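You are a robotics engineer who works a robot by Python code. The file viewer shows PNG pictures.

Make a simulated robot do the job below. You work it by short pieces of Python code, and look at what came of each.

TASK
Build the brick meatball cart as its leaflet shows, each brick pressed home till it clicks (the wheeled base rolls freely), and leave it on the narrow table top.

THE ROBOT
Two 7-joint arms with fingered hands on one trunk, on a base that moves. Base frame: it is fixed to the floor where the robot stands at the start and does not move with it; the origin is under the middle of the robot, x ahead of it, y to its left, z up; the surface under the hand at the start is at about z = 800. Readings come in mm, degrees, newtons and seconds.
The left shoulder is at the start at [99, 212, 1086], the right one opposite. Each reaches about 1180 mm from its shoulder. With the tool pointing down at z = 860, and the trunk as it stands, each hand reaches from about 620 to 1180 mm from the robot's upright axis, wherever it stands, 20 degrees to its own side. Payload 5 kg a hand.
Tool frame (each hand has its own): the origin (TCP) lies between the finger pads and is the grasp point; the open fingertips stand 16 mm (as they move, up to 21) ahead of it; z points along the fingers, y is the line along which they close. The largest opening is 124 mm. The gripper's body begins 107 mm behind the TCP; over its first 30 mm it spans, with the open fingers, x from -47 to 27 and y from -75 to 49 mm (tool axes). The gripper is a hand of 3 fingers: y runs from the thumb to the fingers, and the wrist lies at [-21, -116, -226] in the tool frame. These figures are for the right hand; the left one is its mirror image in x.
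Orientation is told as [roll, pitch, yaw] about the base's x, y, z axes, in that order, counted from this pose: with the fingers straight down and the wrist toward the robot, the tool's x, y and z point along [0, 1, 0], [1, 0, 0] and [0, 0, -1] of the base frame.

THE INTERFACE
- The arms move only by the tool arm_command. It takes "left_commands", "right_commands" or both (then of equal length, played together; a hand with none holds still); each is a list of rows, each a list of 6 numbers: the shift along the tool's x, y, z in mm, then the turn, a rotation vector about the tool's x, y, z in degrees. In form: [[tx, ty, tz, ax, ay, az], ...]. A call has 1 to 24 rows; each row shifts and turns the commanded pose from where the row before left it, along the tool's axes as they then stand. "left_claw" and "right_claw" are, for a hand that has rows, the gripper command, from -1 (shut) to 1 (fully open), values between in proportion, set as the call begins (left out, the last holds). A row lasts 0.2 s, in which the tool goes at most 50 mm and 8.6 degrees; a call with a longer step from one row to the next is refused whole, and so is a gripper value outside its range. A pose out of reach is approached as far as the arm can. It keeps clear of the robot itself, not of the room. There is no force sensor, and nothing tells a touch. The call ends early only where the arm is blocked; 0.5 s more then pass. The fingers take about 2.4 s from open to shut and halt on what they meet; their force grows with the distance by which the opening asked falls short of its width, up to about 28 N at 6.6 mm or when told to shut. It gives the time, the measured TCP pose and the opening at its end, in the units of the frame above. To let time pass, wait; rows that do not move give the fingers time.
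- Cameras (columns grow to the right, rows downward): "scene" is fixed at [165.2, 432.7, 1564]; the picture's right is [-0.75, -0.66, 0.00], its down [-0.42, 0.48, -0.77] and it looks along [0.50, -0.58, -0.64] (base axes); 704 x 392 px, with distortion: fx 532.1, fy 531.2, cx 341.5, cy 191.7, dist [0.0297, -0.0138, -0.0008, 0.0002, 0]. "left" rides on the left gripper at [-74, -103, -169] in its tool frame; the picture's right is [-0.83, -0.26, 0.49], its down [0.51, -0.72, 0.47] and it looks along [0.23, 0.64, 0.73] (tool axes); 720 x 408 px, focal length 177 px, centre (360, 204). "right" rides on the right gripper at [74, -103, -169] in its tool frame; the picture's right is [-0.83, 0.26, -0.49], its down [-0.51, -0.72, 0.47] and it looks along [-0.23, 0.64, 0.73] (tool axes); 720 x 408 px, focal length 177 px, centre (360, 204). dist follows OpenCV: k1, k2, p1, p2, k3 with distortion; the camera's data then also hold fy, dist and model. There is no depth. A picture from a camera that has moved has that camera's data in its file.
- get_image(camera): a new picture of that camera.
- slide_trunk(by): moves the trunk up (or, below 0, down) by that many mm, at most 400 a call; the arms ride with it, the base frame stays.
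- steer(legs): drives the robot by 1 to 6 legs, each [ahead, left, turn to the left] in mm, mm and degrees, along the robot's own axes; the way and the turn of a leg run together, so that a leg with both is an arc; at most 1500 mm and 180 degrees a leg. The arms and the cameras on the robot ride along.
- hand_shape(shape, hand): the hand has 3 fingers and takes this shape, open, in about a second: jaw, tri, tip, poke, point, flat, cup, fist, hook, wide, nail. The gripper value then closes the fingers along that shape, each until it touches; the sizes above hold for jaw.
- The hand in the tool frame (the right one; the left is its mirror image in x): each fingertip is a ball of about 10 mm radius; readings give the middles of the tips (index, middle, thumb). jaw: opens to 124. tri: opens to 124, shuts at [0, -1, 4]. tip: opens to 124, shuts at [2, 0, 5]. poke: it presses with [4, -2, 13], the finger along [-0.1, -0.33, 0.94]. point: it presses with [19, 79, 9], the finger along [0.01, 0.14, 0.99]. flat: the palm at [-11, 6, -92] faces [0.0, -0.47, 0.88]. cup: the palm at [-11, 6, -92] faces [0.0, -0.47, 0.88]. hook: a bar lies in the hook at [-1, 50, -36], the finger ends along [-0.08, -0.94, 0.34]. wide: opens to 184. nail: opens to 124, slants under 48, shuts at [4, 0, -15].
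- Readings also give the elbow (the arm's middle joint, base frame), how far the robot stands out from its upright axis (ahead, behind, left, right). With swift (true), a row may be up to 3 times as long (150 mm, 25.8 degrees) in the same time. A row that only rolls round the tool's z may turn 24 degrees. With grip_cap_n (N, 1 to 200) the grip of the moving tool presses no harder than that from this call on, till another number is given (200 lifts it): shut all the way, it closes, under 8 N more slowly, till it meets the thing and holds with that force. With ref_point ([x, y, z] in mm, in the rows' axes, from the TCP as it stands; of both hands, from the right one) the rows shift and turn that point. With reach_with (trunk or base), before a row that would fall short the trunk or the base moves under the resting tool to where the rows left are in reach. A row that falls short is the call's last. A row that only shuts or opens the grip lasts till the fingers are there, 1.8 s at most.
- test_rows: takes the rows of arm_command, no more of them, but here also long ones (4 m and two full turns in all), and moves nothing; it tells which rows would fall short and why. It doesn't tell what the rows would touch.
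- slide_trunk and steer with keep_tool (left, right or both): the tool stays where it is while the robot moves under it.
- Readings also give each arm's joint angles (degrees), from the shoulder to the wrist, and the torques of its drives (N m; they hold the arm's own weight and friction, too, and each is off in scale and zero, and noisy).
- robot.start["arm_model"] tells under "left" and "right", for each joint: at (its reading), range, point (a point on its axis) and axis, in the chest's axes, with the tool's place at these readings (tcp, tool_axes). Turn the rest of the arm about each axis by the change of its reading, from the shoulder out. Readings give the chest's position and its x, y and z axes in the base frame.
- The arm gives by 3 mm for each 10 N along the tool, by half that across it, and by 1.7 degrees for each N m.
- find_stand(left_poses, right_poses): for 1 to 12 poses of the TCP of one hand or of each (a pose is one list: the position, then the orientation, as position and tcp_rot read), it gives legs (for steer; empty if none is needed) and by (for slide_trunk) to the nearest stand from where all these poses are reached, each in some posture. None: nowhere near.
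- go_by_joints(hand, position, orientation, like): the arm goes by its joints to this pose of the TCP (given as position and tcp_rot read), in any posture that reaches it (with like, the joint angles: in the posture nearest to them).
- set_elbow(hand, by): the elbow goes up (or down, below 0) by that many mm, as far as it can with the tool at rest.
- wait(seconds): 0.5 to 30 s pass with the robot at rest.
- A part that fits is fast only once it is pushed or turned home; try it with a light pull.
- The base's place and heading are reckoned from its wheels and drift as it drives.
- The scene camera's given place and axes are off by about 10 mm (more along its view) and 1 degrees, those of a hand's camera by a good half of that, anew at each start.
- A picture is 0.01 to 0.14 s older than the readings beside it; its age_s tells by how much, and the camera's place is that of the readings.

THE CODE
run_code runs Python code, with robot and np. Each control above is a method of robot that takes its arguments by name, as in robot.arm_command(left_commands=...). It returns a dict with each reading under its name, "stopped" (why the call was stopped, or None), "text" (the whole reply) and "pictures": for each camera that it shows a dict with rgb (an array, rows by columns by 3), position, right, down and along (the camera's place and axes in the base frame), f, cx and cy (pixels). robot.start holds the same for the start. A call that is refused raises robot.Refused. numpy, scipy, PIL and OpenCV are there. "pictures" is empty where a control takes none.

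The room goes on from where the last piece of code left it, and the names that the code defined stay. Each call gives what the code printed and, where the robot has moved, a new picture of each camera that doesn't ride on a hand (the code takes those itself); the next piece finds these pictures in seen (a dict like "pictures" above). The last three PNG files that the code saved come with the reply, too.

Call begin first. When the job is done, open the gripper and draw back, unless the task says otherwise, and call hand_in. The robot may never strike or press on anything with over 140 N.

Request:
begin()

```text
The code runs in /workdir/runs/start0.
t: 0.0
left_position: [789.0, 282.5, 1114.3]
left_tcp_rot: [0.2, 0.0, 0.0]
left_opening: 123.7
left_shape: jaw
left_fingertips: [[-8.6, 70.7, 3.6], [16.1, 71.0, 5.0], [-0.1, -72.1, 2.1]]
left_joint angles: [107.8, 38.8, -27.5, 102.3, 51.6, -113.3, 31.9]
left_joint torques: [41.68, 5.44, 13.4, 7.0, -0.21, 1.9, -0.39]
left_elbow: [474.8, 498.7, 996.8]
right_position: [629.3, -327.6, 1093.6]
right_tcp_rot: [0.0, 0.0, 0.0]
right_opening: 123.5
right_shape: jaw
right_fingertips: [[9.1, 71.2, 4.2], [-15.6, 71.4, 4.4], [0.1, -71.8, 1.7]]
right_joint angles: [103.6, 61.8, -27.5, 124.4, -107.2, 108.1, -134.6]
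right_joint torques: [33.5, 8.82, 11.59, -0.87, -1.05, -1.41, 0.25]
right_elbow: [331.6, -623.9, 1026.8]
trunk travel left (down, up): [-275.0, 288.0]
robot x, y, heading: [-0.6, 1.6, -0.1]
stands out: [884.0, 297.0, 594.0, 722.0]
chest position: [83.0, 0.1, 1097.7]
chest axes: [[0.8074, 0.0, -0.59], [0.0, 1.0, 0.0], [0.59, 0.0, 0.8074]]
at 0 s; pictures: scene
```

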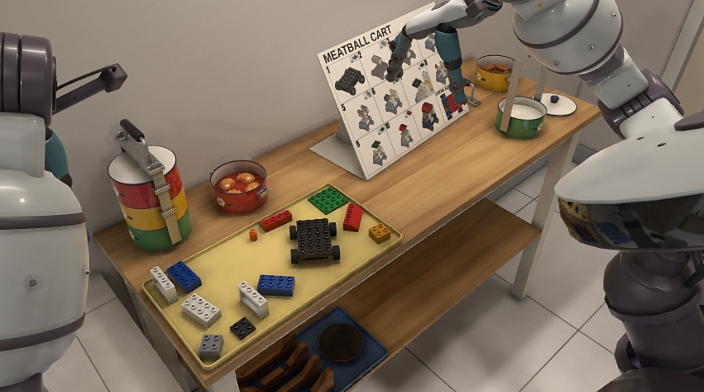

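```python
from PIL import Image
import cv2
def save(p,name,scale=1):
    im=Image.fromarray(p['rgb'])
    if scale!=1: im=im.resize((int(im.width*scale),int(im.height*scale)),Image.LANCZOS)
    im.save(name)
print(robot.start.keys())
print(robot.start['arm_model'])
for c in ['scene','left','right']:
    r=robot.get_image(camera=c)
    p=r['pictures'][c]
    print(c,{k:v for k,v in p.items() if k!='rgb'})
    save(p,c+'.png',2)
print(r['text'])
```

```text
dict_keys(['stopped', 'text', 't', 'left_position', 'left_tcp_rot', 'left_opening', 'left_shape', 'left_fingertips', 'left_joint angles', 'left_joint torques', 'left_elbow', 'right_position', 'right_tcp_rot', 'right_opening', 'right_shape', 'right_fingertips', 'right_joint angles', 'right_joint torques', 'right_elbow', 'trunk travel left (down, up)', 'robot x, y, heading', 'stands out', 'chest position', 'chest axes', 'pictures', 'arm_model'])
{'left': {'at': [107.79, 38.8, -27.49, 102.26, 51.62, -113.34, 31.86], 'range': [[-66.0, 170.0], [-23.0, 147.0], [-147.0, 147.0], [2.0, 144.0], [-164.0, 164.0], [-115.0, 115.0], [-172.0, 172.0]], 'point': [[20.0, 127.9, 0.0], [20.0, 211.7, 0.0], [126.5, 301.7, 34.2], [375.2, 498.6, 147.4], [379.6, 449.3, 284.6], [333.5, 303.8, 543.2], [386.2, 303.8, 527.3]], 'axis': [[0.0, -1.0, 0.0], [-0.3056, 0.0, 0.9522], [-0.7421, -0.6266, -0.2382], [0.6703, -0.6913, -0.2697], [0.1533, 0.4846, -0.8612], [-0.153, -0.8493, -0.5052], [-0.9571, 0.0, 0.2898]], 'slides': [False, False, False, False, False, False, False], 'tcp': [560.1, 282.4, 429.4], 'tool_axes': [[0.0001, 1.0, 0.0001], [0.8074, -0.0001, 0.59], [0.59, 0.0, -0.8074]]}, 'right': {'at': [103.59, 61.84, -27.47, 124.35, -107.18, 108.12, -134.56], 'range': [[-66.0, 170.0], [-23.0, 147.0], [-147.0, 147.0], [2.0, 144.0], [-164.0, 164.0], [-115.0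, 115.0], [-172.0, 172.0]], 'point': [[20.0, -128.0, 0.0], [20.0, -211.7, 0.0], [85.8, -338.3, 15.9], [246.1, -625.7, 87.4], [248.7, -551.7, 213.1], [217.3, -348.4, 431.8], [270.0, -348.4, 415.9]], 'axis': [[0.0, -1.0, 0.0], [0.235, 0.0, -0.972], [0.4587, -0.8817, 0.1109], [-0.8688, -0.4187, 0.2645], [-0.1046, 0.6772, 0.7283], [-0.2059, 0.7017, -0.682], [0.9572, -0.0004, -0.2893]], 'slides': [False, False, False, False, False, False, False], 'tcp': [443.9, -327.1, 318.1], 'tool_axes': [[0.0004, 1.0, -0.0001], [0.8071, -0.0002, 0.5904], [0.5904, -0.0003, -0.8071]]}}
scene {'position': array([ 165.2,  432.7, 1564. ]), 'right': array([-0.7542, -0.6566,  0.    ]), 'down': array([-0.4216,  0.4843, -0.7667]), 'along': array([ 0.5034, -0.5782, -0.6421]), 'f': 532.1, 'cx': 341.5, 'cy': 191.7, 'fy': 531.2, 'dist': array([ 0.0297, -0.0138, -0.0008,  0.0002,  0.    ]), 'model': 'radial', 'age_s': 0.042}
left {'position': array([ 685.4,  209.5, 1284. ]), 'right': array([-0.2624, -0.8298, -0.4926]), 'down': array([-0.7213,  0.5078, -0.4712]), 'along': array([ 0.6411,  0.2316, -0.7317]), 'f': 176.7, 'cx': 360.0, 'cy': 204.0, 'age_s': 0.043}
right {'position': array([ 526.4, -253.4, 1262.3]), 'right': array([ 0.2608, -0.83  ,  0.493 ]), 'down': array([-0.7217, -0.5068, -0.4714]), 'along': array([ 0.6412, -0.2329, -0.7312]), 'f': 176.7, 'cx': 360.0, 'cy': 204.0, 'age_s': 0.025}
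taken
at 0 s; pictures: scene.png, left.png, right.png
```

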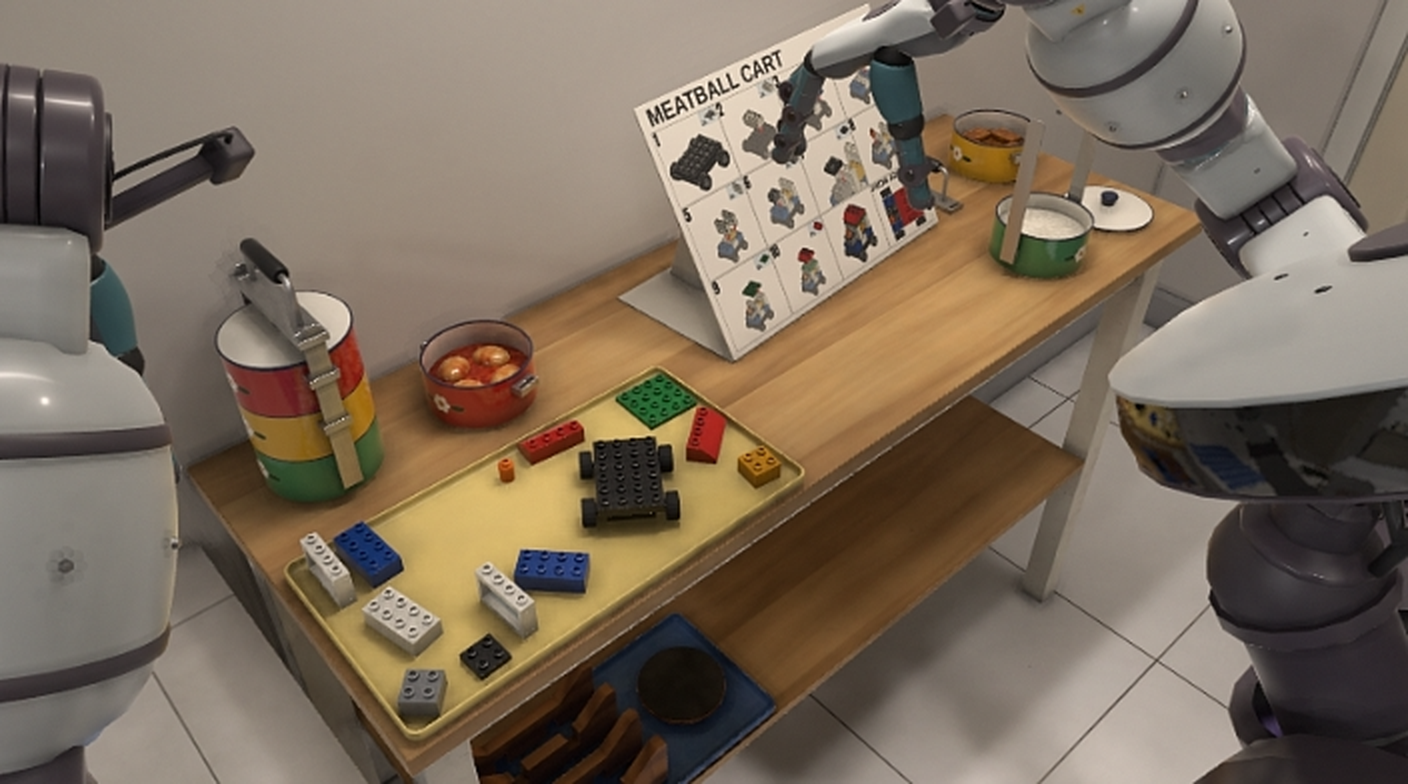

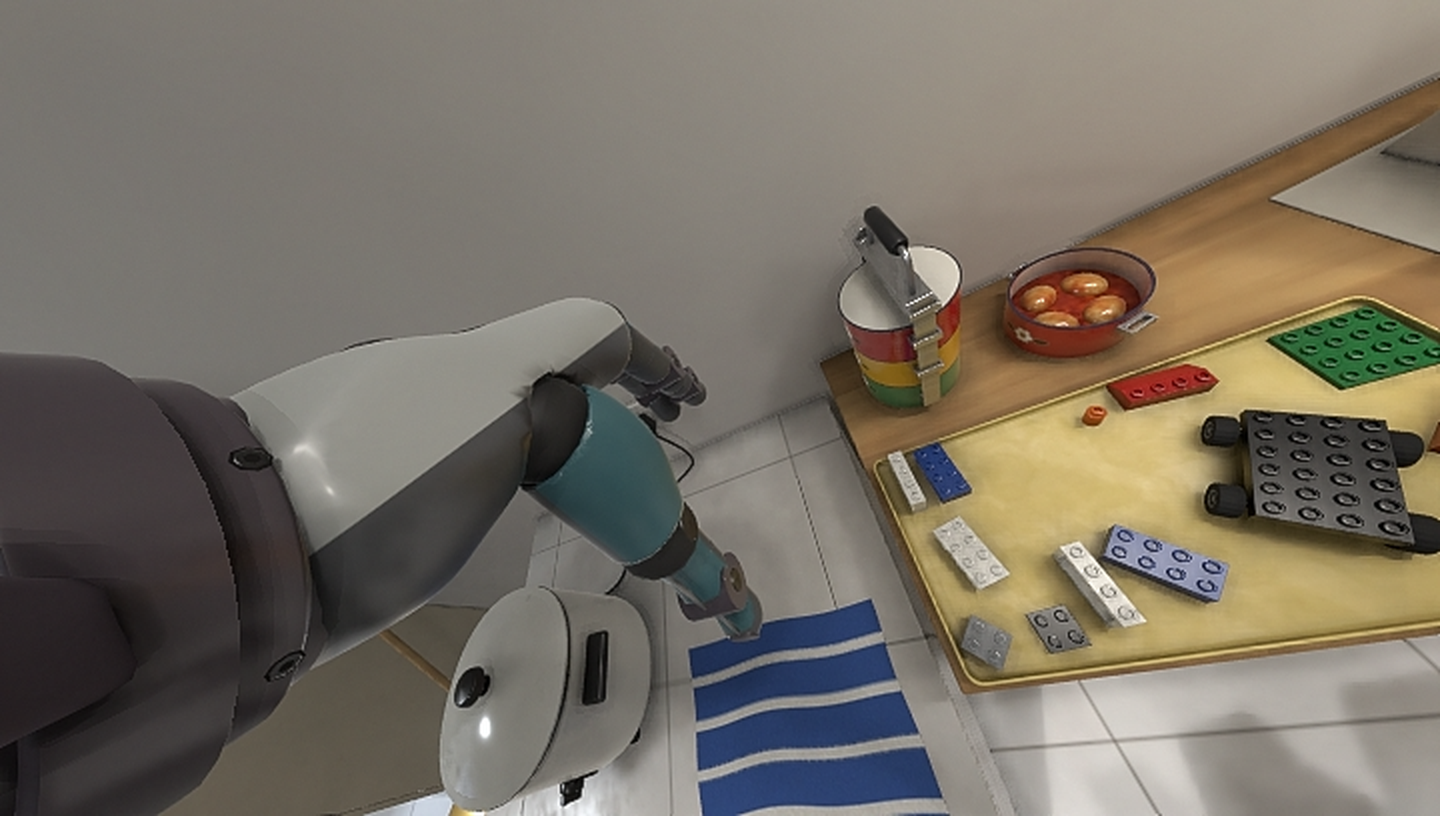

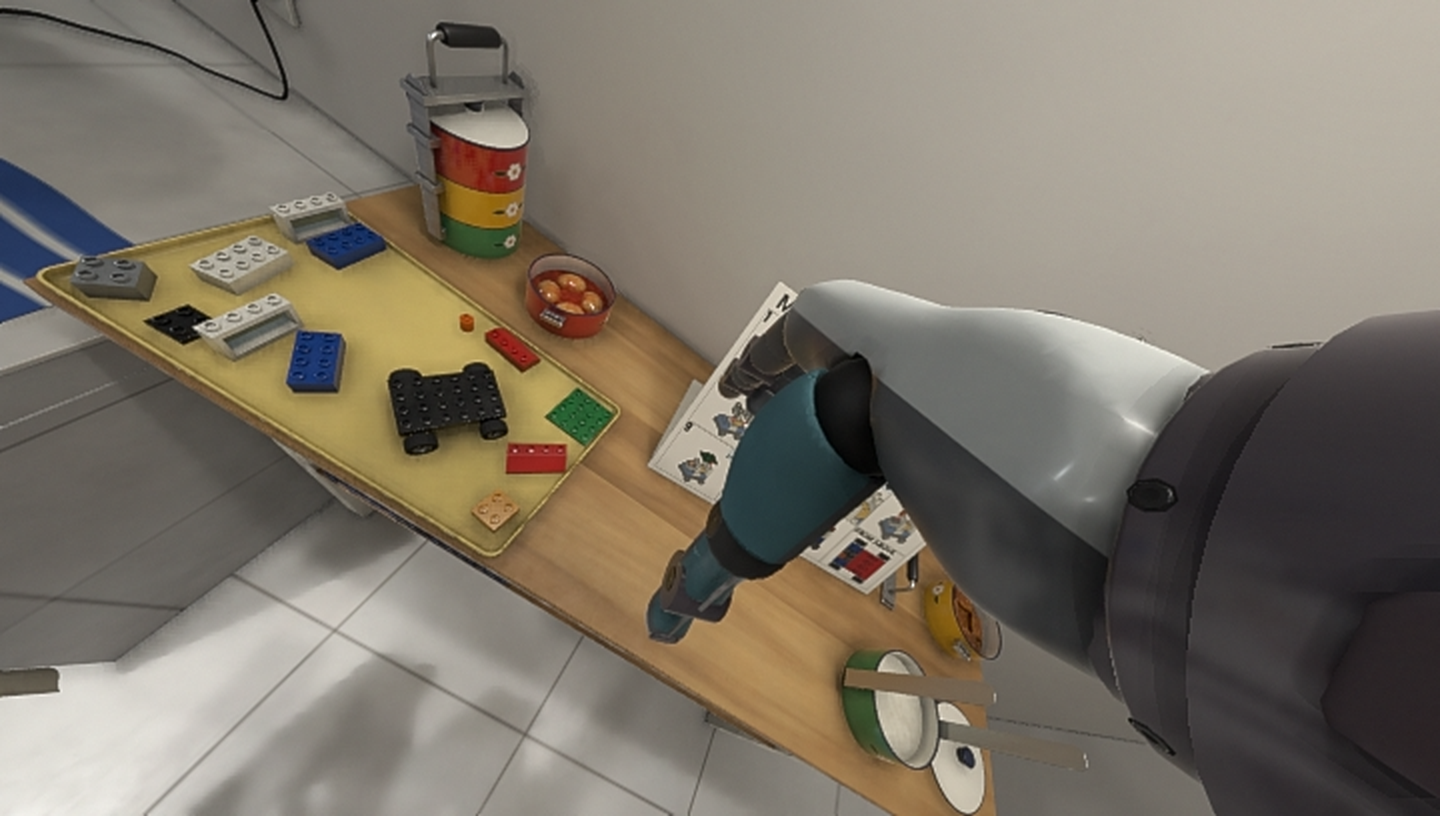

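```python
from scipy.spatial.transform import Rotation as Rot
np.set_printoptions(precision=2,suppress=True,linewidth=150)
R0=np.array([[0,1,0],[1,0,0],[0,0,-1.]]).T
def rpy2R(rpy): return Rot.from_euler('xyz',rpy,degrees=True).as_matrix()@R0
def R2rpy(R): return Rot.from_matrix(R@R0.T).as_euler('xyz',degrees=True)
def ray(p,u,v):
    if 'dist' in p and p['dist'] is not None:
        K=np.array([[p['f'],0,p['cx']],[0,p.get('fy',p['f']),p['cy']],[0,0,1]])
        x,y=cv2.undistortPoints(np.array([[[u,v]]],float),K,np.array(p['dist'],float))[0,0]
    else:
        x=(u-p['cx'])/p['f'];y=(v-p['cy'])/p['f']
    d=np.array(p['along'])+x*np.array(p['right'])+y*np.array(p['down'])
    return np.array(p['position'],float),d/np.linalg.norm(d)
def onz(p,u,v,z):
    o,d=ray(p,u,v); return o+d*(z-o[2])/d[2]
def proj(p,X):
    X=np.atleast_2d(X)-np.array(p['position'])
    x=X@p['right']/(X@p['along']); y=X@p['down']/(X@p['along'])
    if 'dist' in p and p['dist'] is not None:
        k1,k2,p1,p2,k3=p['dist']; r2=x*x+y*y; s=1+k1*r2+k2*r2*r2+k3*r2**3
        x,y=x*s+2*p1*x*y+p2*(r2+2*x*x), y*s+p1*(r2+2*y*y)+2*p2*x*y
    return np.c_[p['cx']+p['f']*x,p['cy']+p.get('fy',p['f'])*y]
def tri(obs):
    A=np.zeros((3,3));b=np.zeros(3)
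    for p,u,v in obs:
        o,d=ray(p,u,v);M=np.eye(3)-np.outer(d,d);A+=M;b+=M@o
    X=np.linalg.solve(A,b)
    return X,[ (proj(p,X)[0]-[u,v]) for p,u,v in obs]
def pic(c):
    r=robot.get_image(camera=c); p=r['pictures'][c]
    p['rd']={k:v for k,v in r.items() if k not in('pictures','text')}
    return p
S0,L0,Rr0=pic('scene'),pic('left'),pic('right')
print(S0['rd'])
for n,(u,v) in dict(tr1=(290,568),tr2=(658,368),tr3=(803,475),tr4=(412,735),tb1=(188,470),tb2=(410,778),tb3=(1200,215),tb4=(945,115),lf1=(735,360),lf2=(935,220),base=(628,478),gp=(1040,255),mb=(482,400),tif=(325,470)).items():
    print(n,onz(S0,u/2,v/2,800))
print(tri([(S0,658/2,368/2),(L0,1365/2,298/2),(Rr0,620/2,408/2)]))
print(tri([(S0,412/2,735/2),(L0,975/2,683/2),(Rr0,38/2,273/2)]))
print(tri([(S0,506/2,463/2),(L0,1097/2,413/2),(Rr0,467/2,319/2)]))
print(tri([(S0,635/2,107/2),(Rr0,782/2,282/2)]))
print(tri([(S0,735/2,360/2),(Rr0,649/2,466/2)]))
```

```text
{'stopped': None, 'taken': ''}
tr1 [863.06 183.43 800.  ]
tr2 [ 803.57 -257.21  800.  ]
tr3 [ 577.37 -225.87  800.  ]
tr4 [639.6  217.59 800.  ]
tb1 [1052.48  177.69  800.  ]
tb2 [610.96 241.69 800.  ]
tb3 [ 466.81 -989.56  800.  ]
tb4 [  887.16 -1031.58   800.  ]
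lf1 [ 746.66 -326.08  800.  ]
lf2 [ 733.15 -743.49  800.  ]
base [ 708.15 -106.29  800.  ]
gp [ 584.94 -756.45  800.  ]
mb [911.72 -89.09 800.  ]
tif [948.26  87.2  800.  ]
(array([ 810.26, -253.84,  807.34]), [array([-3.24, -3.  ]), array([-0.16, -0.37]), array([-1.45,  3.37])])
(array([647.25, 219.11, 801.97]), [array([-3.96, -2.81]), array([0.55, 1.27]), array([-0.51,  3.75])])
(array([813.78, -30.65, 815.52]), [array([-3.11, -2.22]), array([1.06, 0.47]), array([-0.6 ,  2.28])])
(array([ 898.76, -330.8 , 1068.06]), [array([-0.53, -2.74]), array([-1.94,  1.88])])
(array([ 759.56, -331.7 ,  795.56]), [array([-2.88, -1.91]), array([-0.71,  2.74])])
at 0 s; pictures: none, as the robot has not moved
```

```python
import time
ST=dict(robot.start)
def upd(r):
    for k,v in r.items():
        if k not in('pictures','text'): ST[k]=v
    if r.get('stopped'): print('STOPPED:',r['stopped'])
    return r
def pose(h): return np.array(ST[h+'_position'],float),rpy2R(ST[h+'_tcp_rot'])
def mkrows(p0,Ra,p1,Rb,step=40,astep=7.5,n=None):
    rv=Rot.from_matrix(Ra.T@Rb).as_rotvec(degrees=True)
    if n is None: n=int(max(1,np.ceil(np.linalg.norm(p1-p0)/step),np.ceil(np.linalg.norm(rv)/astep)))
    rows=[];R=Ra.copy()
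    dR=Rot.from_rotvec(rv/n,degrees=True).as_matrix()
    for i in range(n):
        rows.append([float(a) for a in list(R.T@(p1-p0)/n)+list(rv/n)]);R=R@dR
    return rows
def move(h,p=None,R=None,step=40,astep=7.5,claw=None,test=False,quiet=False,**kw):
    p0,Ra=pose(h)
    p1=p0 if p is None else np.array(p,float)
    Rb=Ra if R is None else (rpy2R(R) if np.ndim(R)==1 else R)
    rows=mkrows(p0,Ra,p1,Rb,step,astep)
    if test:
        r=robot.test_rows(**{h+'_commands':mkrows(p0,Ra,p1,Rb,n=min(len(rows),24))});print(r['text']);return r
    for i in range(0,len(rows),24):
        a={h+'_commands':rows[i:i+24]}
        if claw is not None: a[h+'_claw']=claw
        r=upd(robot.arm_command(**a,**kw))
        if r.get('stopped'): break
    if not quiet: print(h,np.array(ST[h+'_position']),np.array(ST[h+'_tcp_rot']),'open',ST[h+'_opening'],'err',np.array(ST[h+'_position'])-p1)
    return r
def pic(c):
    r=robot.get_image(camera=c); p=r['pictures'][c]
    p['st']=dict(ST)
    return p
print(tri([(S0,1037/2,122/2),(Rr0,993/2,692/2)]))
print(tri([(S0,868/2,6/2),(S0,868/2,6/2),(Rr0,993/2,692/2)]))
print(tri([(S0,1110/2,197/2),(Rr0,967/2,755/2)]))
print(tri([(S0,935/2,222/2),(Rr0,868/2,594/2)]))
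print(tri([(S0,262/2,258/2),(Rr0,468/2,36/2),(L0,886/2,228/2)]))
move('right',[700,-450,1130],[0,-55,0],test=True)
```

```text
(array([ 631.37, -762.63,  971.  ]), [array([ 0.38, -0.46]), array([-0.77, -0.41])])
(array([ 503.63, -130.02, 1325.32]), [array([ 1.65, -2.39]), array([ 1.65, -2.39]), array([16.21,  7.8 ])])
(array([ 592.22, -999.68,  777.43]), [array([ 0.26, -0.27]), array([-0.38, -0.29])])
(array([ 772.96, -822.28,  744.66]), [array([-0.76,  0.04]), array([0.28, 0.59])])
(array([ 972.79,   74.76, 1045.07]), [array([-0.72, -2.75]), array([-0.09,  0.94]), array([0.05, 2.08])])
every row is in reach
right fingertips at the last pose, as now bent (base frame): [[744.0, -441.0, 1185.0], [745.0, -466.0, 1186.0], [660.0, -450.0, 1069.0]]
at 0 s; pictures: scene
```

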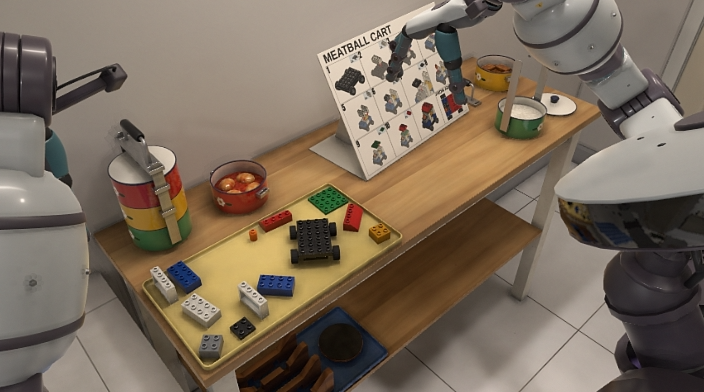

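```python
upd(robot.hand_shape(shape='fist',hand='right'))
move('right',[760,-620,1130],[0,-35,0])
P=pic('right');save(P,'a.png',2)
print(ST['right_joint angles'],ST['right_elbow'])
```

```text
right [ 760.5 -618.7 1131.7] [  0.  -35.   -0.3] open 0.5 err [0.5 1.3 1.7]
[79.3, 92.7, -24.7, 102.4, -102.9, 37.4, -160.9] [118.7, -690.5, 1114.5]
at 4 s; pictures: scene, a.png
```

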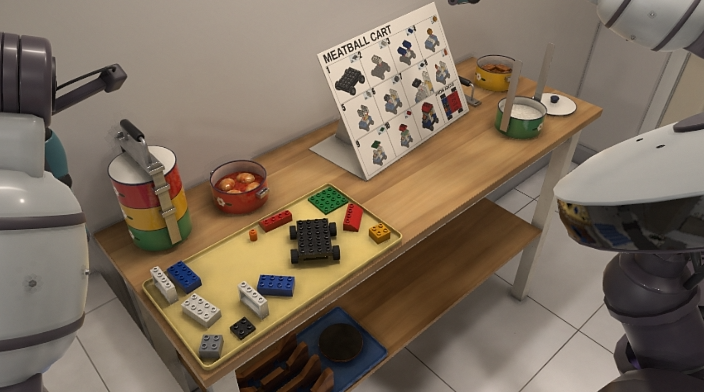

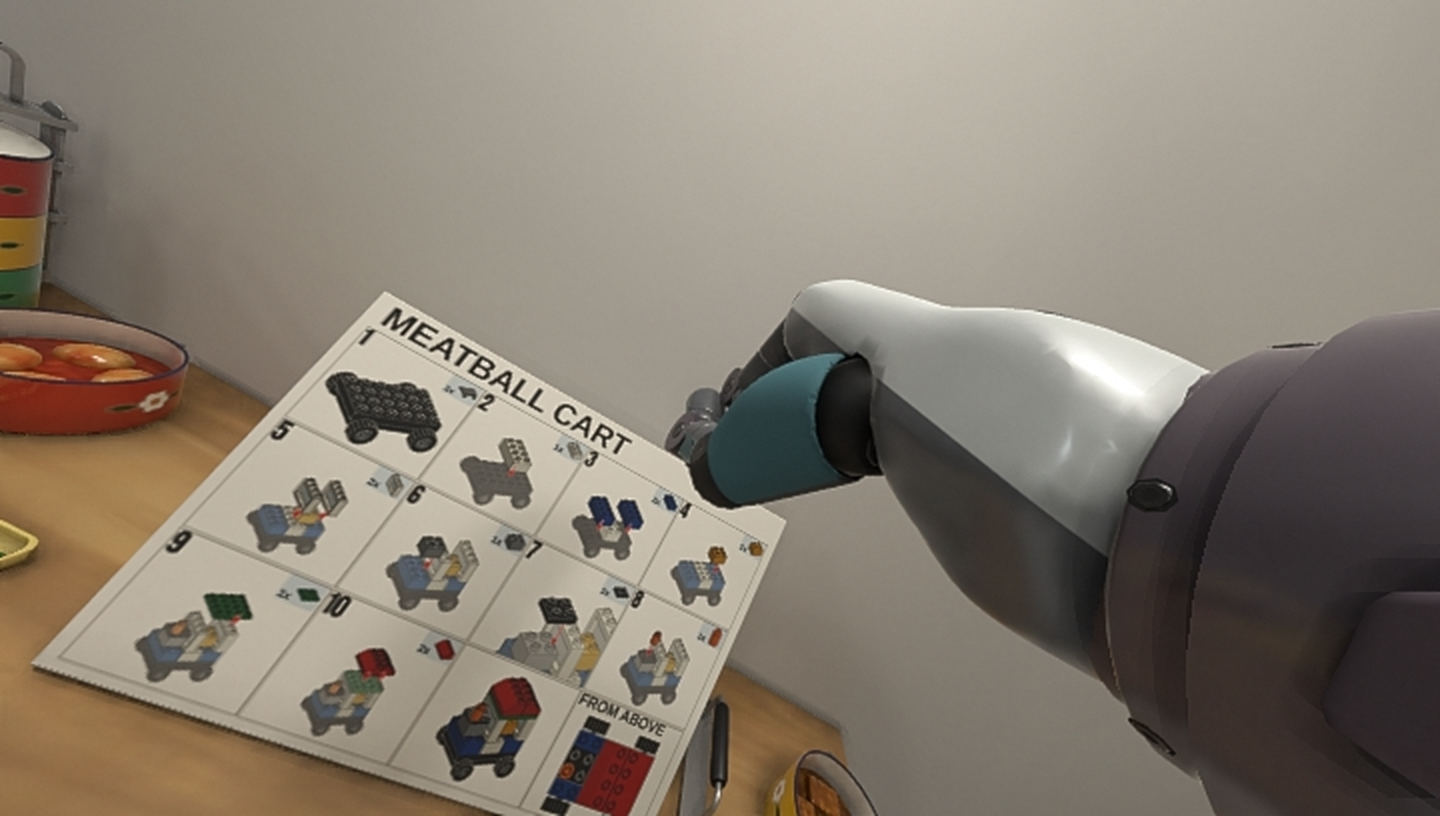

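```python
S1=pic('scene')
TL,e=tri([(S1,317.5,53.5),(P,385/2,292/2),(Rr0,391,141)]);print(TL,e)
TR,e=tri([(S1,435,2.5),(P,787/2,521/2)]);print(TR,e)
BL,e=tri([(S1,367.5,179.5),(P,33/2,665/2),(Rr0,649/2,466/2)]);print(BL,e)
print(tri([(P,385/2,292/2),(Rr0,391,141)]),tri([(P,33/2,665/2),(Rr0,649/2,466/2)]))
print(np.linalg.norm(TR-TL),np.linalg.norm(BL-TL),(TR-TL)@(BL-TL)/np.linalg.norm(TR-TL)/np.linalg.norm(BL-TL))
ex=(TR-TL)/np.linalg.norm(TR-TL);ey=(BL-TL)/np.linalg.norm(BL-TL);nn=np.cross(ey,ex);print(ex,ey,nn)
print({k:v for k,v in P.items() if k not in('rgb','st')})
p,R=pose('right');print(R.T@(P['position']-p),R.T@P['right'],R.T@P['down'],R.T@P['along'])
```

```text
[ 903.1  -333.48 1065.82] [array([-1.13, -2.76]), array([-0.9 , -0.21]), array([-1.32,  2.33])]
[ 872.61 -740.05 1067.6 ] [array([-0.  , -2.49]), array([-1.96,  2.19])]
[ 757.29 -328.23  802.83] [array([-2.98, -2.77]), array([-1.92,  3.35]), array([-1.21,  1.97])]
(array([ 906.9 , -333.19, 1067.37]), [array([ 1.13, -1.16]), array([-0.75,  0.94])]) (array([ 759.77, -328.12,  808.34]), [array([ 2.03, -1.63]), array([-0.24,  0.55])])
407.7074591930596 300.74798655616064 0.015025493830060532
[-0.07 -1.    0.  ] [-0.48  0.02 -0.87] [-0.87  0.07  0.48]
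{'position': array([ 578.8, -543.8, 1210.4]), 'right': array([-0.07, -0.83,  0.55]), 'down': array([-0.32, -0.51, -0.8 ]), 'along': array([ 0.94, -0.23, -0.23]), 'f': 176.7, 'cx': 360.0, 'cy': 204.0, 'age_s': 0.041}
[  73.95 -104.02 -168.91] [-0.83  0.26 -0.49] [-0.51 -0.72  0.47] [-0.23  0.64  0.73]
at 4 s; pictures: none, as the robot has not moved
```

```python
LTL=np.array([905,-333,1067.]);Lex=np.array([-0.075,-0.997,0.0]);Lex/=np.linalg.norm(Lex)
Ley=np.array([759,-328,805.])-LTL;Ley-=Lex*(Ley@Lex);Ley/=np.linalg.norm(Ley);Ln=np.cross(Ley,Lex)
CAMP={'right':np.array([74,-103,-169.]),'left':np.array([-74,-103,-169.])}
def leafpose(a,b,dist,tilt=22,roll=0,up=0):
    # frame facing plane: x=-Lex (left), y=-Ley (up), z=-Ln
    F=np.c_[-Lex,-Ley,-Ln]
    R=F@Rot.from_euler('x',up,degrees=True).as_matrix()@Rot.from_euler('z',roll,degrees=True).as_matrix()@Rot.from_euler('y',-tilt,degrees=True).as_matrix()
    T=LTL+a*Lex+b*Ley
    v=(F@Rot.from_euler('x',up,degrees=True).as_matrix())[:,2]
    c=T-v*dist
    p=c-R@CAMP['right']
    pts=np.array([[x,y,z] for x in(-37,36) for y in(-65,52) for z in(-159,-13)])
    W=p+pts@R.T
    wr=p+R@np.array([-21,-116,-226.])
    print('tcp',p,'rpy',R2rpy(R),'clear',((W-LTL)@Ln).min().round(),'minz',W[:,2].min().round(),'wrist',wr,'cam',c)
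    return p,R
def rect(p,a0,a1,b0,b1,s=5):
    aa,bb=np.meshgrid(np.arange(a0,a1,1/s),np.arange(b0,b1,1/s))
    X=LTL+aa.reshape(-1,1)*Lex+bb.reshape(-1,1)*Ley
    uv=proj(p,X).astype(np.float32)
    return cv2.remap(p['rgb'],uv[:,0].reshape(aa.shape),uv[:,1].reshape(aa.shape),cv2.INTER_CUBIC)
p,R=leafpose(130,100,175)
move('right',p,R,test=True)
```

```text
tcp [ 846.71 -591.28 1092.02] rpy [-22.   -60.88  -4.3 ] clear 45.0 minz 1035.0 wrist [ 605.92 -507.79 1096.5 ] cam [ 694.27 -447.52 1064.81]
right hand would fall short: row 5 (row 5: joint 5, 7 at its end (1 is at the shoulder); short by 13.0 mm and 6.0 degrees; another posture of the arm reaches the last pose; with reach_with the robot looks for a place from which the rows are in reach)
right fingertips at the last pose, as now bent (base frame): [[792.0, -555.0, 1114.0], [782.0, -574.0, 1116.0], [848.0, -558.0, 1112.0]]
at 4 s; pictures: scene
```

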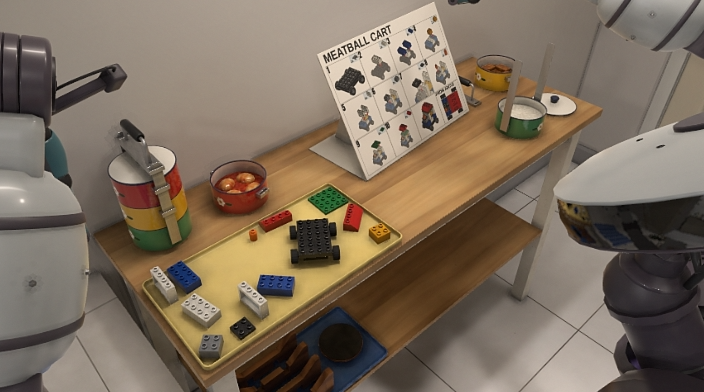

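```python
AM=robot.start['arm_model']
def fk(h,q,st=None,all=False):
    st=st or ST
    m=AM[h];R=np.eye(3);t=np.zeros(3);pts=[]
    for i in range(7):
        a=np.array(m['axis'][i]);a=a/np.linalg.norm(a);c=np.array(m['point'][i])
        pts.append(R@c+t)
        Ri=Rot.from_rotvec(a*(q[i]-m['at'][i]),degrees=True).as_matrix()
        t=t+R@(c-Ri@c);R=R@Ri
    C=np.array(st['chest axes']).T;c0=np.array(st['chest position'])
    p=C@(R@np.array(m['tcp'])+t)+c0;Rt=C@R@np.array(m['tool_axes']).T
    if all: return p,Rt,np.array([C@x+c0 for x in pts])
    return p,Rt
pp,RR,pts=fk('right',ST['right_joint angles'],all=True);print(pp,R2rpy(RR),pts,ST['right_elbow'])
move('right',[720,-560,1230],[0,-40,0])
q=list(ST['right_joint angles']);print(q)
like=q[:4]+[q[4]+180,-q[5],q[6]+180]
r=upd(robot.go_by_joints(hand='right',position=[720,-560,1230],orientation=[0,-45,0],like=like));print(r['text'])
```

```text
[ 760.02 -619.49 1132.38] [  0.02 -35.03  -0.21] [[  98.65 -128.9  1086.02]
 [  98.66 -212.6  1086.05]
 [  94.   -356.   1091.07]
 [ 117.29 -691.17 1114.02]
 [ 255.45 -698.76 1160.24]
 [ 535.69 -640.12 1250.61]
 [ 588.06 -640.29 1233.66]] [118.7, -690.5, 1114.5]
right [ 717.7 -561.5 1225.7] [ -0.1 -39.9   0.1] open 0.5 err [-2.3 -1.5 -4.3]
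[82.0, 95.5, -18.1, 110.1, -105.8, 42.3, -152.3]
t: 10.8
left_position: [789.0, 282.8, 1114.2]
left_tcp_rot: [0.2, 0.0, 0.0]
left_opening: 123.7
left_shape: jaw
left_fingertips: [[-8.6, 70.7, 3.6], [16.1, 71.0, 5.0], [-0.1, -72.1, 2.1]]
left_joint angles: [107.7, 38.8, -27.5, 102.3, 51.6, -113.3, 31.9]
left_joint torques: [40.87, 6.41, 14.35, 5.97, -0.15, 1.99, -0.41]
left_elbow: [472.4, 500.3, 997.0]
right_position: [720.4, -561.4, 1228.7]
right_tcp_rot: [-0.2, -44.9, 0.1]
right_opening: 0.5
right_shape: fist
right_fingertips: [[7.7, -6.1, -69.2], [-14.5, -8.2, -69.7], [27.4, 20.0, -22.5]]
right_joint angles: [71.8, 105.4, -17.6, 112.1, 67.9, -26.6, 40.4]
right_joint torques: [18.75, 28.45, 15.91, -3.89, -0.66, 1.24, 0.23]
right_elbow: [58.6, -677.2, 1200.6]
trunk travel left (down, up): [-275.0, 288.0]
robot x, y, heading: [-0.6, 1.6, -0.1]
stands out: [884.0, 297.0, 595.0, 759.0]
chest position: [82.5, 0.0, 1099.7]
chest axes: [[0.8078, -0.0001, -0.5895], [0.0, 1.0, -0.0002], [0.5895, 0.0002, 0.8078]]
at 11 s; pictures: scene
```

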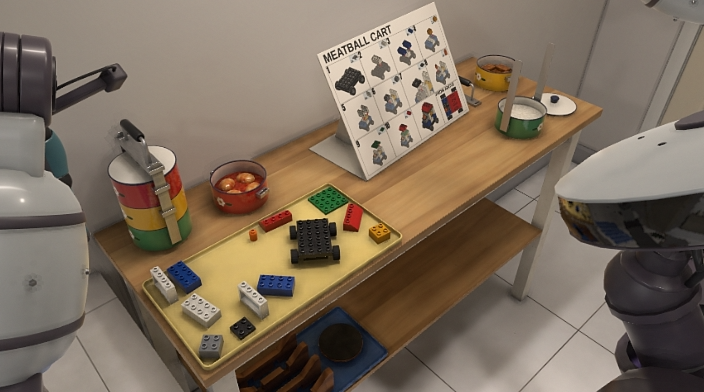

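```python
def ok(h,p,R):
    p0,Ra=pose(h)
    Rb=rpy2R(R) if np.ndim(R)==1 else R
    rows=mkrows(p0,Ra,np.array(p,float),Rb)
    if len(rows)>24: rows=mkrows(p0,Ra,np.array(p,float),Rb,n=24)
    t=robot.test_rows(**{h+'_commands':rows})['text']
    good=t.startswith('every row is in reach')
    if not good: print(t)
    return good
p,R=leafpose(130,100,175)
LP=[]
if ok('right',p,R):
    move('right',p,R)
    P=pic('right');LP.append(P);save(P,'a.png',2)
    Image.fromarray(rect(P,0,300,0,220)).save('b.png')
    print(ST['right_joint angles'],ST['right_elbow'])
```

```text
tcp [ 846.71 -591.28 1092.02] rpy [-22.   -60.88  -4.3 ] clear 45.0 minz 1035.0 wrist [ 605.92 -507.79 1096.5 ] cam [ 694.27 -447.52 1064.81]
right [ 846.6 -587.  1095.8] [-21.6 -60.9  -4.6] open 0.5 err [-0.11  4.28  3.78]
[72.4, 74.5, -25.7, 110.2, -7.5, -48.2, 67.9] [209.9, -670.3, 991.1]
at 13 s; pictures: scene, a.png, b.png
```

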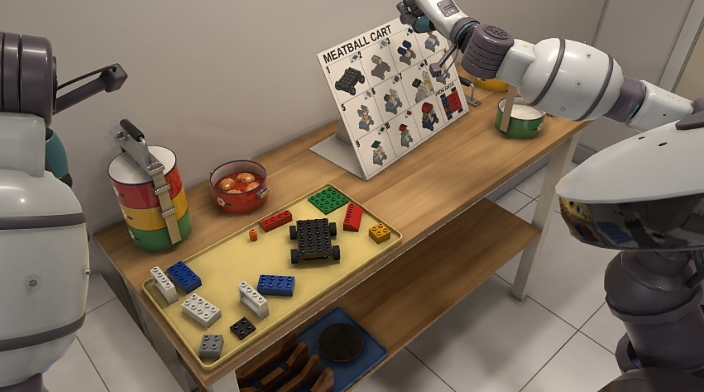

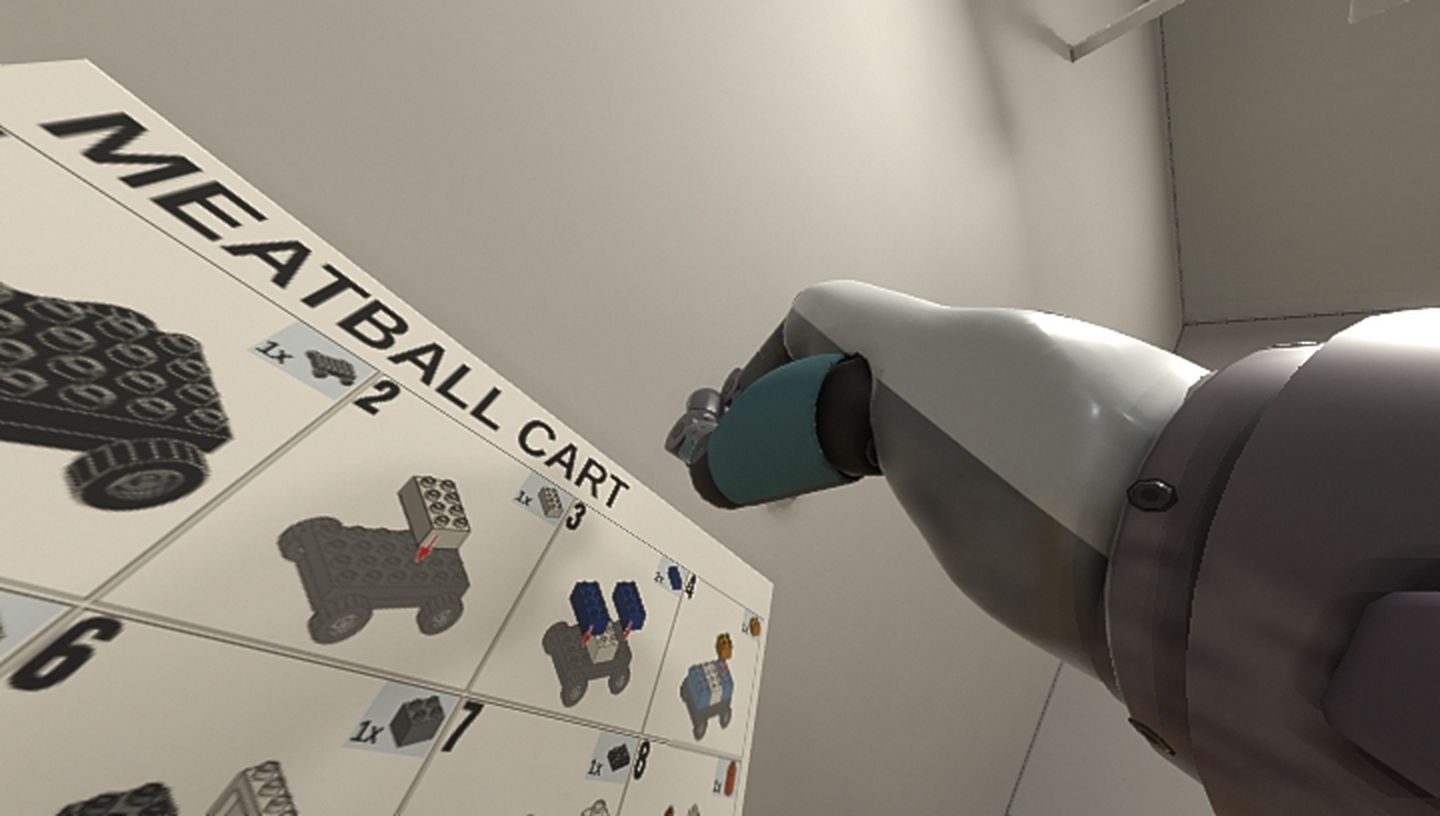

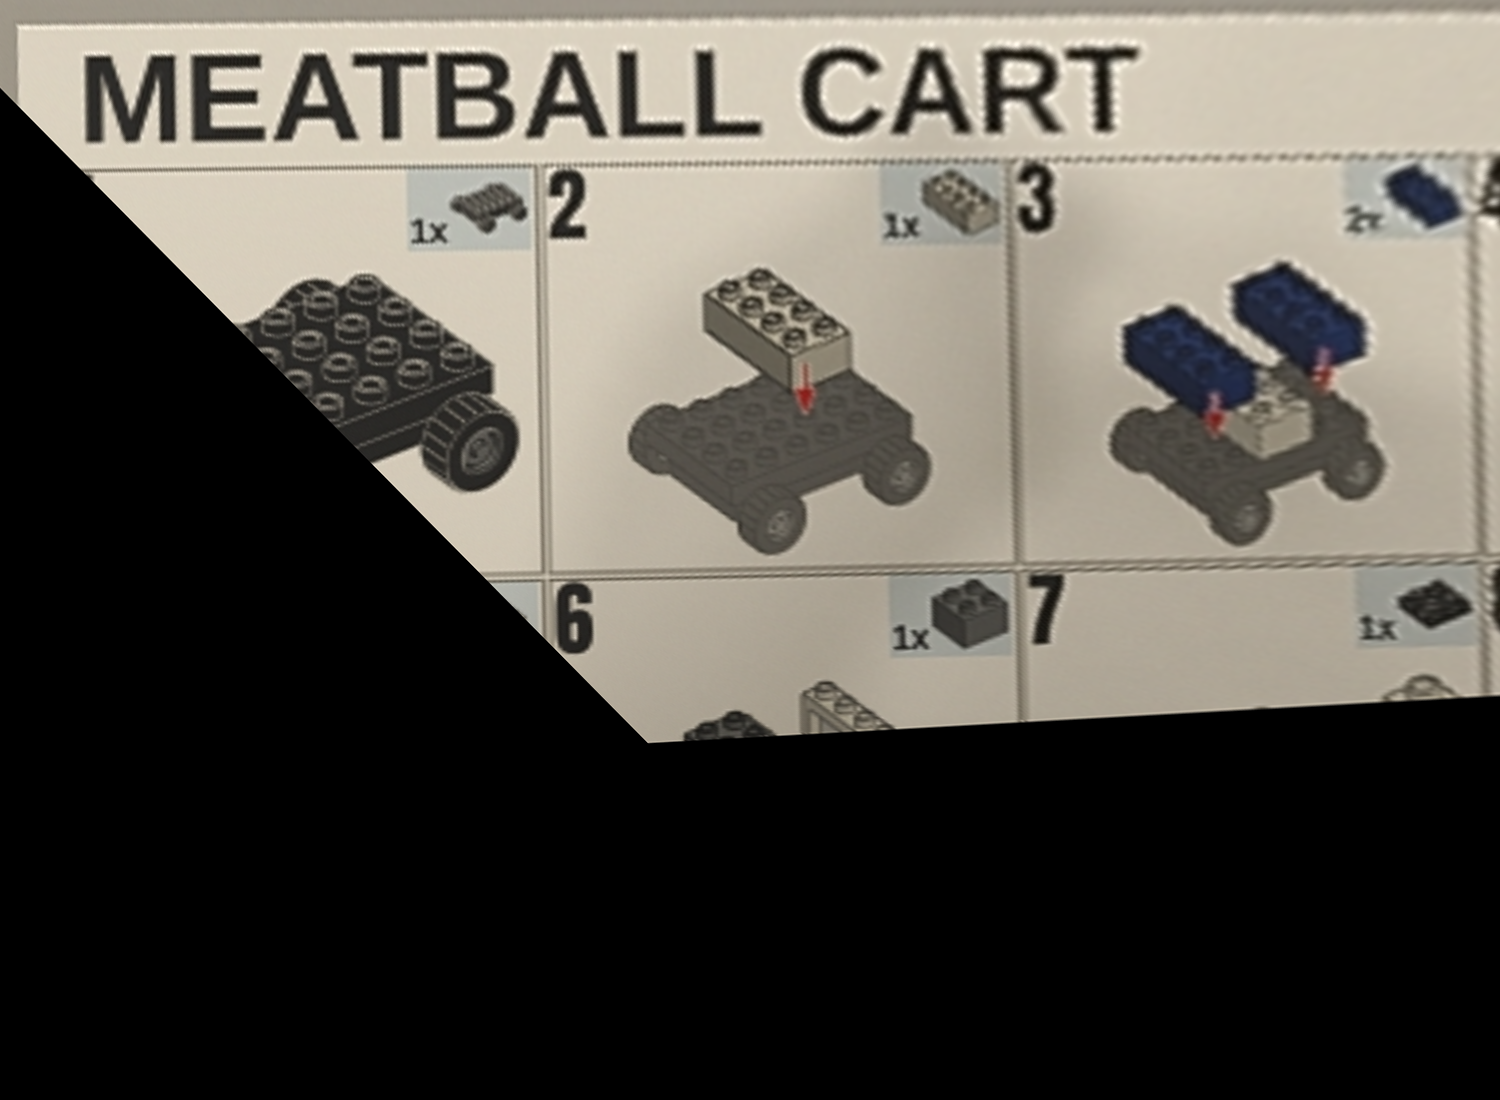

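```python
print(tri([(S1,550,44),(Rr0,1085/2,760/2)]),tri([(S1,519,61),(Rr0,993/2,692/2)]))
print(onz(S1,521,128,800))
r=upd(robot.wait(seconds=0.5));print(pose('right')[0])
for a,b in [(250,73),(345,73),(62,155),(156,155),(250,155),(345,155),(62,237),(156,237),(250,237),(345,237)]:
    print(a,b)
    leafpose(a-10,b+15,175,tilt=15,roll=0,up=20)
    leafpose(a-10,b+15,175,tilt=15,roll=0,up=-20)
```

```text
(array([ 598.54, -853.55,  996.89]), [array([ 0.68, -1.95]), array([-3.01, -0.64])]) (array([ 632.25, -767.58,  968.56]), [array([ 0.28, -0.35]), array([-0.57, -0.31])])
[ 581.89 -755.96  800.  ]
[ 846.4 -587.  1095.9]
250 73
tcp [ 893.13 -688.33 1080.9 ] rpy [-15.   -40.88  -4.3 ] clear -21.0 minz 1041.0 wrist [ 662.53 -632.67 1174.16] cam [ 730.08 -560.52 1122.44]
tcp [ 821.5  -682.94 1096.72] rpy [-15.   -80.88  -4.3 ] clear 45.0 minz 1033.0 wrist [ 585.74 -626.89 1017.66] cam [ 671.99 -556.15 1017.87]
345 73
tcp [ 886.01 -783.06 1080.9 ] rpy [-15.   -40.88  -4.3 ] clear -21.0 minz 1041.0 wrist [ 655.4  -727.4  1174.16] cam [ 722.96 -655.25 1122.44]
tcp [ 814.37 -777.67 1096.72] rpy [-15.   -80.88  -4.3 ] clear 45.0 minz 1033.0 wrist [ 578.61 -721.62 1017.66] cam [ 664.86 -650.88 1017.87]
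62 155
tcp [ 867.44 -497.87 1009.27] rpy [-15.   -40.88  -4.3 ] clear -21.0 minz 969.0 wrist [ 636.84 -442.2  1102.52] cam [ 704.39 -370.06 1050.81]
tcp [ 795.8  -492.48 1025.09] rpy [-15.   -80.88  -4.3 ] clear 45.0 minz 961.0 wrist [ 560.05 -436.43  946.03] cam [ 646.3  -365.69  946.24]
156 155
tcp [ 860.39 -591.6  1009.27] rpy [-15.   -40.88  -4.3 ] clear -21.0 minz 969.0 wrist [ 629.79 -535.94 1102.52] cam [ 697.34 -463.79 1050.81]
tcp [ 788.75 -586.21 1025.09] rpy [-15.   -80.88  -4.3 ] clear 45.0 minz 961.0 wrist [ 553.   -530.16  946.03] cam [ 639.25 -459.42  946.24]
250 155
tcp [ 853.34 -685.34 1009.27] rpy [-15.   -40.88  -4.3 ] clear -21.0 minz 969.0 wrist [ 622.73 -629.67 1102.52] cam [ 690.29 -557.53 1050.81]
tcp [ 781.7  -679.95 1025.09] rpy [-15.   -80.88  -4.3 ] clear 45.0 minz 961.0 wrist [ 545.95 -623.9   946.03] cam [ 632.19 -553.16  946.24]
345 155
tcp [ 846.21 -780.07 1009.27] rpy [-15.   -40.88  -4.3 ] clear -21.0 minz 969.0 wrist [ 615.61 -724.4  1102.52] cam [ 683.16 -652.26 1050.81]
tcp [ 774.58 -774.68 1025.09] rpy [-15.   -80.88  -4.3 ] clear 45.0 minz 961.0 wrist [ 538.82 -718.63  946.03] cam [ 625.07 -647.89  946.24]
62 237
tcp [ 827.65 -494.87  937.64] rpy [-15.   -40.88  -4.3 ] clear -21.0 minz 898.0 wrist [ 597.04 -439.21 1030.89] cam [ 664.6  -367.06  979.18]
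tcp [ 756.01 -489.48  953.46] rpy [-15.   -80.88  -4.3 ] clear 45.0 minz 890.0 wrist [ 520.25 -433.43  874.4 ] cam [ 606.5  -362.69  874.6 ]
156 237
tcp [ 820.59 -588.61  937.64] rpy [-15.   -40.88  -4.3 ] clear -21.0 minz 898.0 wrist [ 589.99 -532.94 1030.89] cam [ 657.55 -460.8   979.18]
tcp [ 748.96 -583.22  953.46] rpy [-15.   -80.88  -4.3 ] clear 45.0 minz 890.0 wrist [ 513.2  -527.17  874.4 ] cam [ 599.45 -456.43  874.6 ]
250 237
tcp [ 813.54 -682.34  937.64] rpy [-15.   -40.88  -4.3 ] clear -21.0 minz 898.0 wrist [ 582.94 -626.68 1030.89] cam [ 650.49 -554.53  979.18]
tcp [ 741.91 -676.95  953.46] rpy [-15.   -80.88  -4.3 ] clear 45.0 minz 890.0 wrist [ 506.15 -620.9   874.4 ] cam [ 592.4  -550.16  874.6 ]
345 237
tcp [ 806.42 -777.08  937.64] rpy [-15.   -40.88  -4.3 ] clear -21.0 minz 898.0 wrist [ 575.81 -721.41 1030.89] cam [ 643.37 -649.27  979.18]
tcp [ 734.78 -771.69  953.46] rpy [-15.   -80.88  -4.3 ] clear 45.0 minz 890.0 wrist [ 499.02 -715.63  874.4 ] cam [ 585.27 -644.89  874.6 ]
at 13 s; pictures: scene
```

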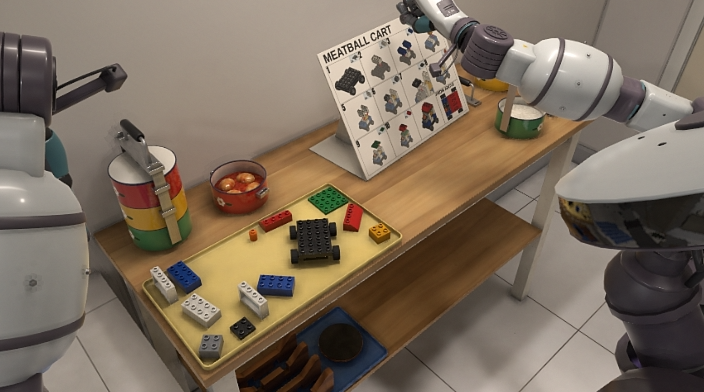

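```python
def leafpose(a,b,dist,tilt=20,side=0,up=0,roll=0):
    F=np.c_[-Lex,-Ley,-Ln]@Rot.from_euler('x',up,degrees=True).as_matrix()@Rot.from_euler('y',-side,degrees=True).as_matrix()
    R=F@Rot.from_euler('z',roll,degrees=True).as_matrix()@Rot.from_euler('y',-tilt,degrees=True).as_matrix()
    T=LTL+a*Lex+b*Ley
    c=T-F[:,2]*dist
    p=c-R@CAMP['right']
    pts=np.array([[x,y,z] for x in(-37,36) for y in(-65,52) for z in(-159,-13)])
    W=p+pts@R.T
    wr=p+R@np.array([-21,-116,-226.])
    cl=((W-LTL)@Ln).min()
    print('tcp',p,'rpy',R2rpy(R),'clear',cl.round(),'minz',W[:,2].min().round(),'wrist',wr,'cam',c)
    assert cl>25
    return p,R
def armpts(h):
    return fk(h,ST[h+'_joint angles'],all=True)[2]
for i,(a,b) in enumerate([(245,85),(340,85)]):
    p,R=leafpose(a,b,140,tilt=18,side=20,up=5)
    if ok('right',p,R):
        move('right',p,R)
        P=pic('right');LP.append(P)
        Image.fromarray(rect(P,a-60,a+70,b-60,b+40,8)).save('b%d.png'%i)
        print(ST['right_joint angles'],armpts('right')[3:6])
```

```text
tcp [ 858.13 -689.97 1102.66] rpy [-38.   -55.88  -4.3 ] clear 18.0 minz 1042.0 wrist [ 644.74 -550.98 1113.79] cam [ 740.36 -518.29 1066.55]
Traceback (most recent call last):
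  File "code10", line 18, in <module>
    p,R=leafpose(a,b,140,tilt=18,side=20,up=5)
        ~~~~~~~~^^^^^^^^^^^^^^^^^^^^^^^^^^^^^^
  File "code10", line 13, in leafpose
    assert cl>25
           ^^^^^
AssertionError
at 13 s; pictures: none, as the robot has not moved
```

```python
for i,(a,b) in enumerate([(245,85),(340,85)]):
    p,R=leafpose(a,b,155,tilt=18,side=20,up=4)
    if ok('right',p,R):
        move('right',p,R)
        P=pic('right');LP.append(P)
        Image.fromarray(rect(P,a-60,a+70,b-60,b+40,8)).save('b%d.png'%i)
        print(ST['right_joint angles'],armpts('right')[3:6])
```

```text
tcp [ 844.82 -683.82 1110.72] rpy [-38.   -56.88  -4.3 ] clear 35.0 minz 1050.0 wrist [ 631.28 -544.82 1117.95] cam [ 727.71 -512.19 1072.34]
right [ 843.8 -687.4 1112.2] [-38.4 -56.9  -4.1] open 0.5 err [-1.02 -3.58  1.48]
[78.7, 74.2, -28.9, 102.9, -8.0, -54.1, 56.1] [[ 221.61 -668.13  997.63]
 [ 362.24 -652.26 1033.04]
 [ 630.86 -549.23 1118.92]]
tcp [ 837.7  -778.55 1110.72] rpy [-38.   -56.88  -4.3 ] clear 35.0 minz 1050.0 wrist [ 624.16 -639.55 1117.95] cam [ 720.58 -606.92 1072.34]
right [ 838.1 -777.9 1109.2] [-38.2 -57.   -4. ] open 0.5 err [ 0.4   0.65 -1.52]
[75.8, 78.5, -27.6, 94.2, -7.9, -43.1, 60.8] [[ 194.58 -677.97 1020.28]
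 [ 337.46 -689.68 1047.35]
 [ 625.76 -640.45 1115.27]]
at 15 s; pictures: scene, b0.png, b1.png
```

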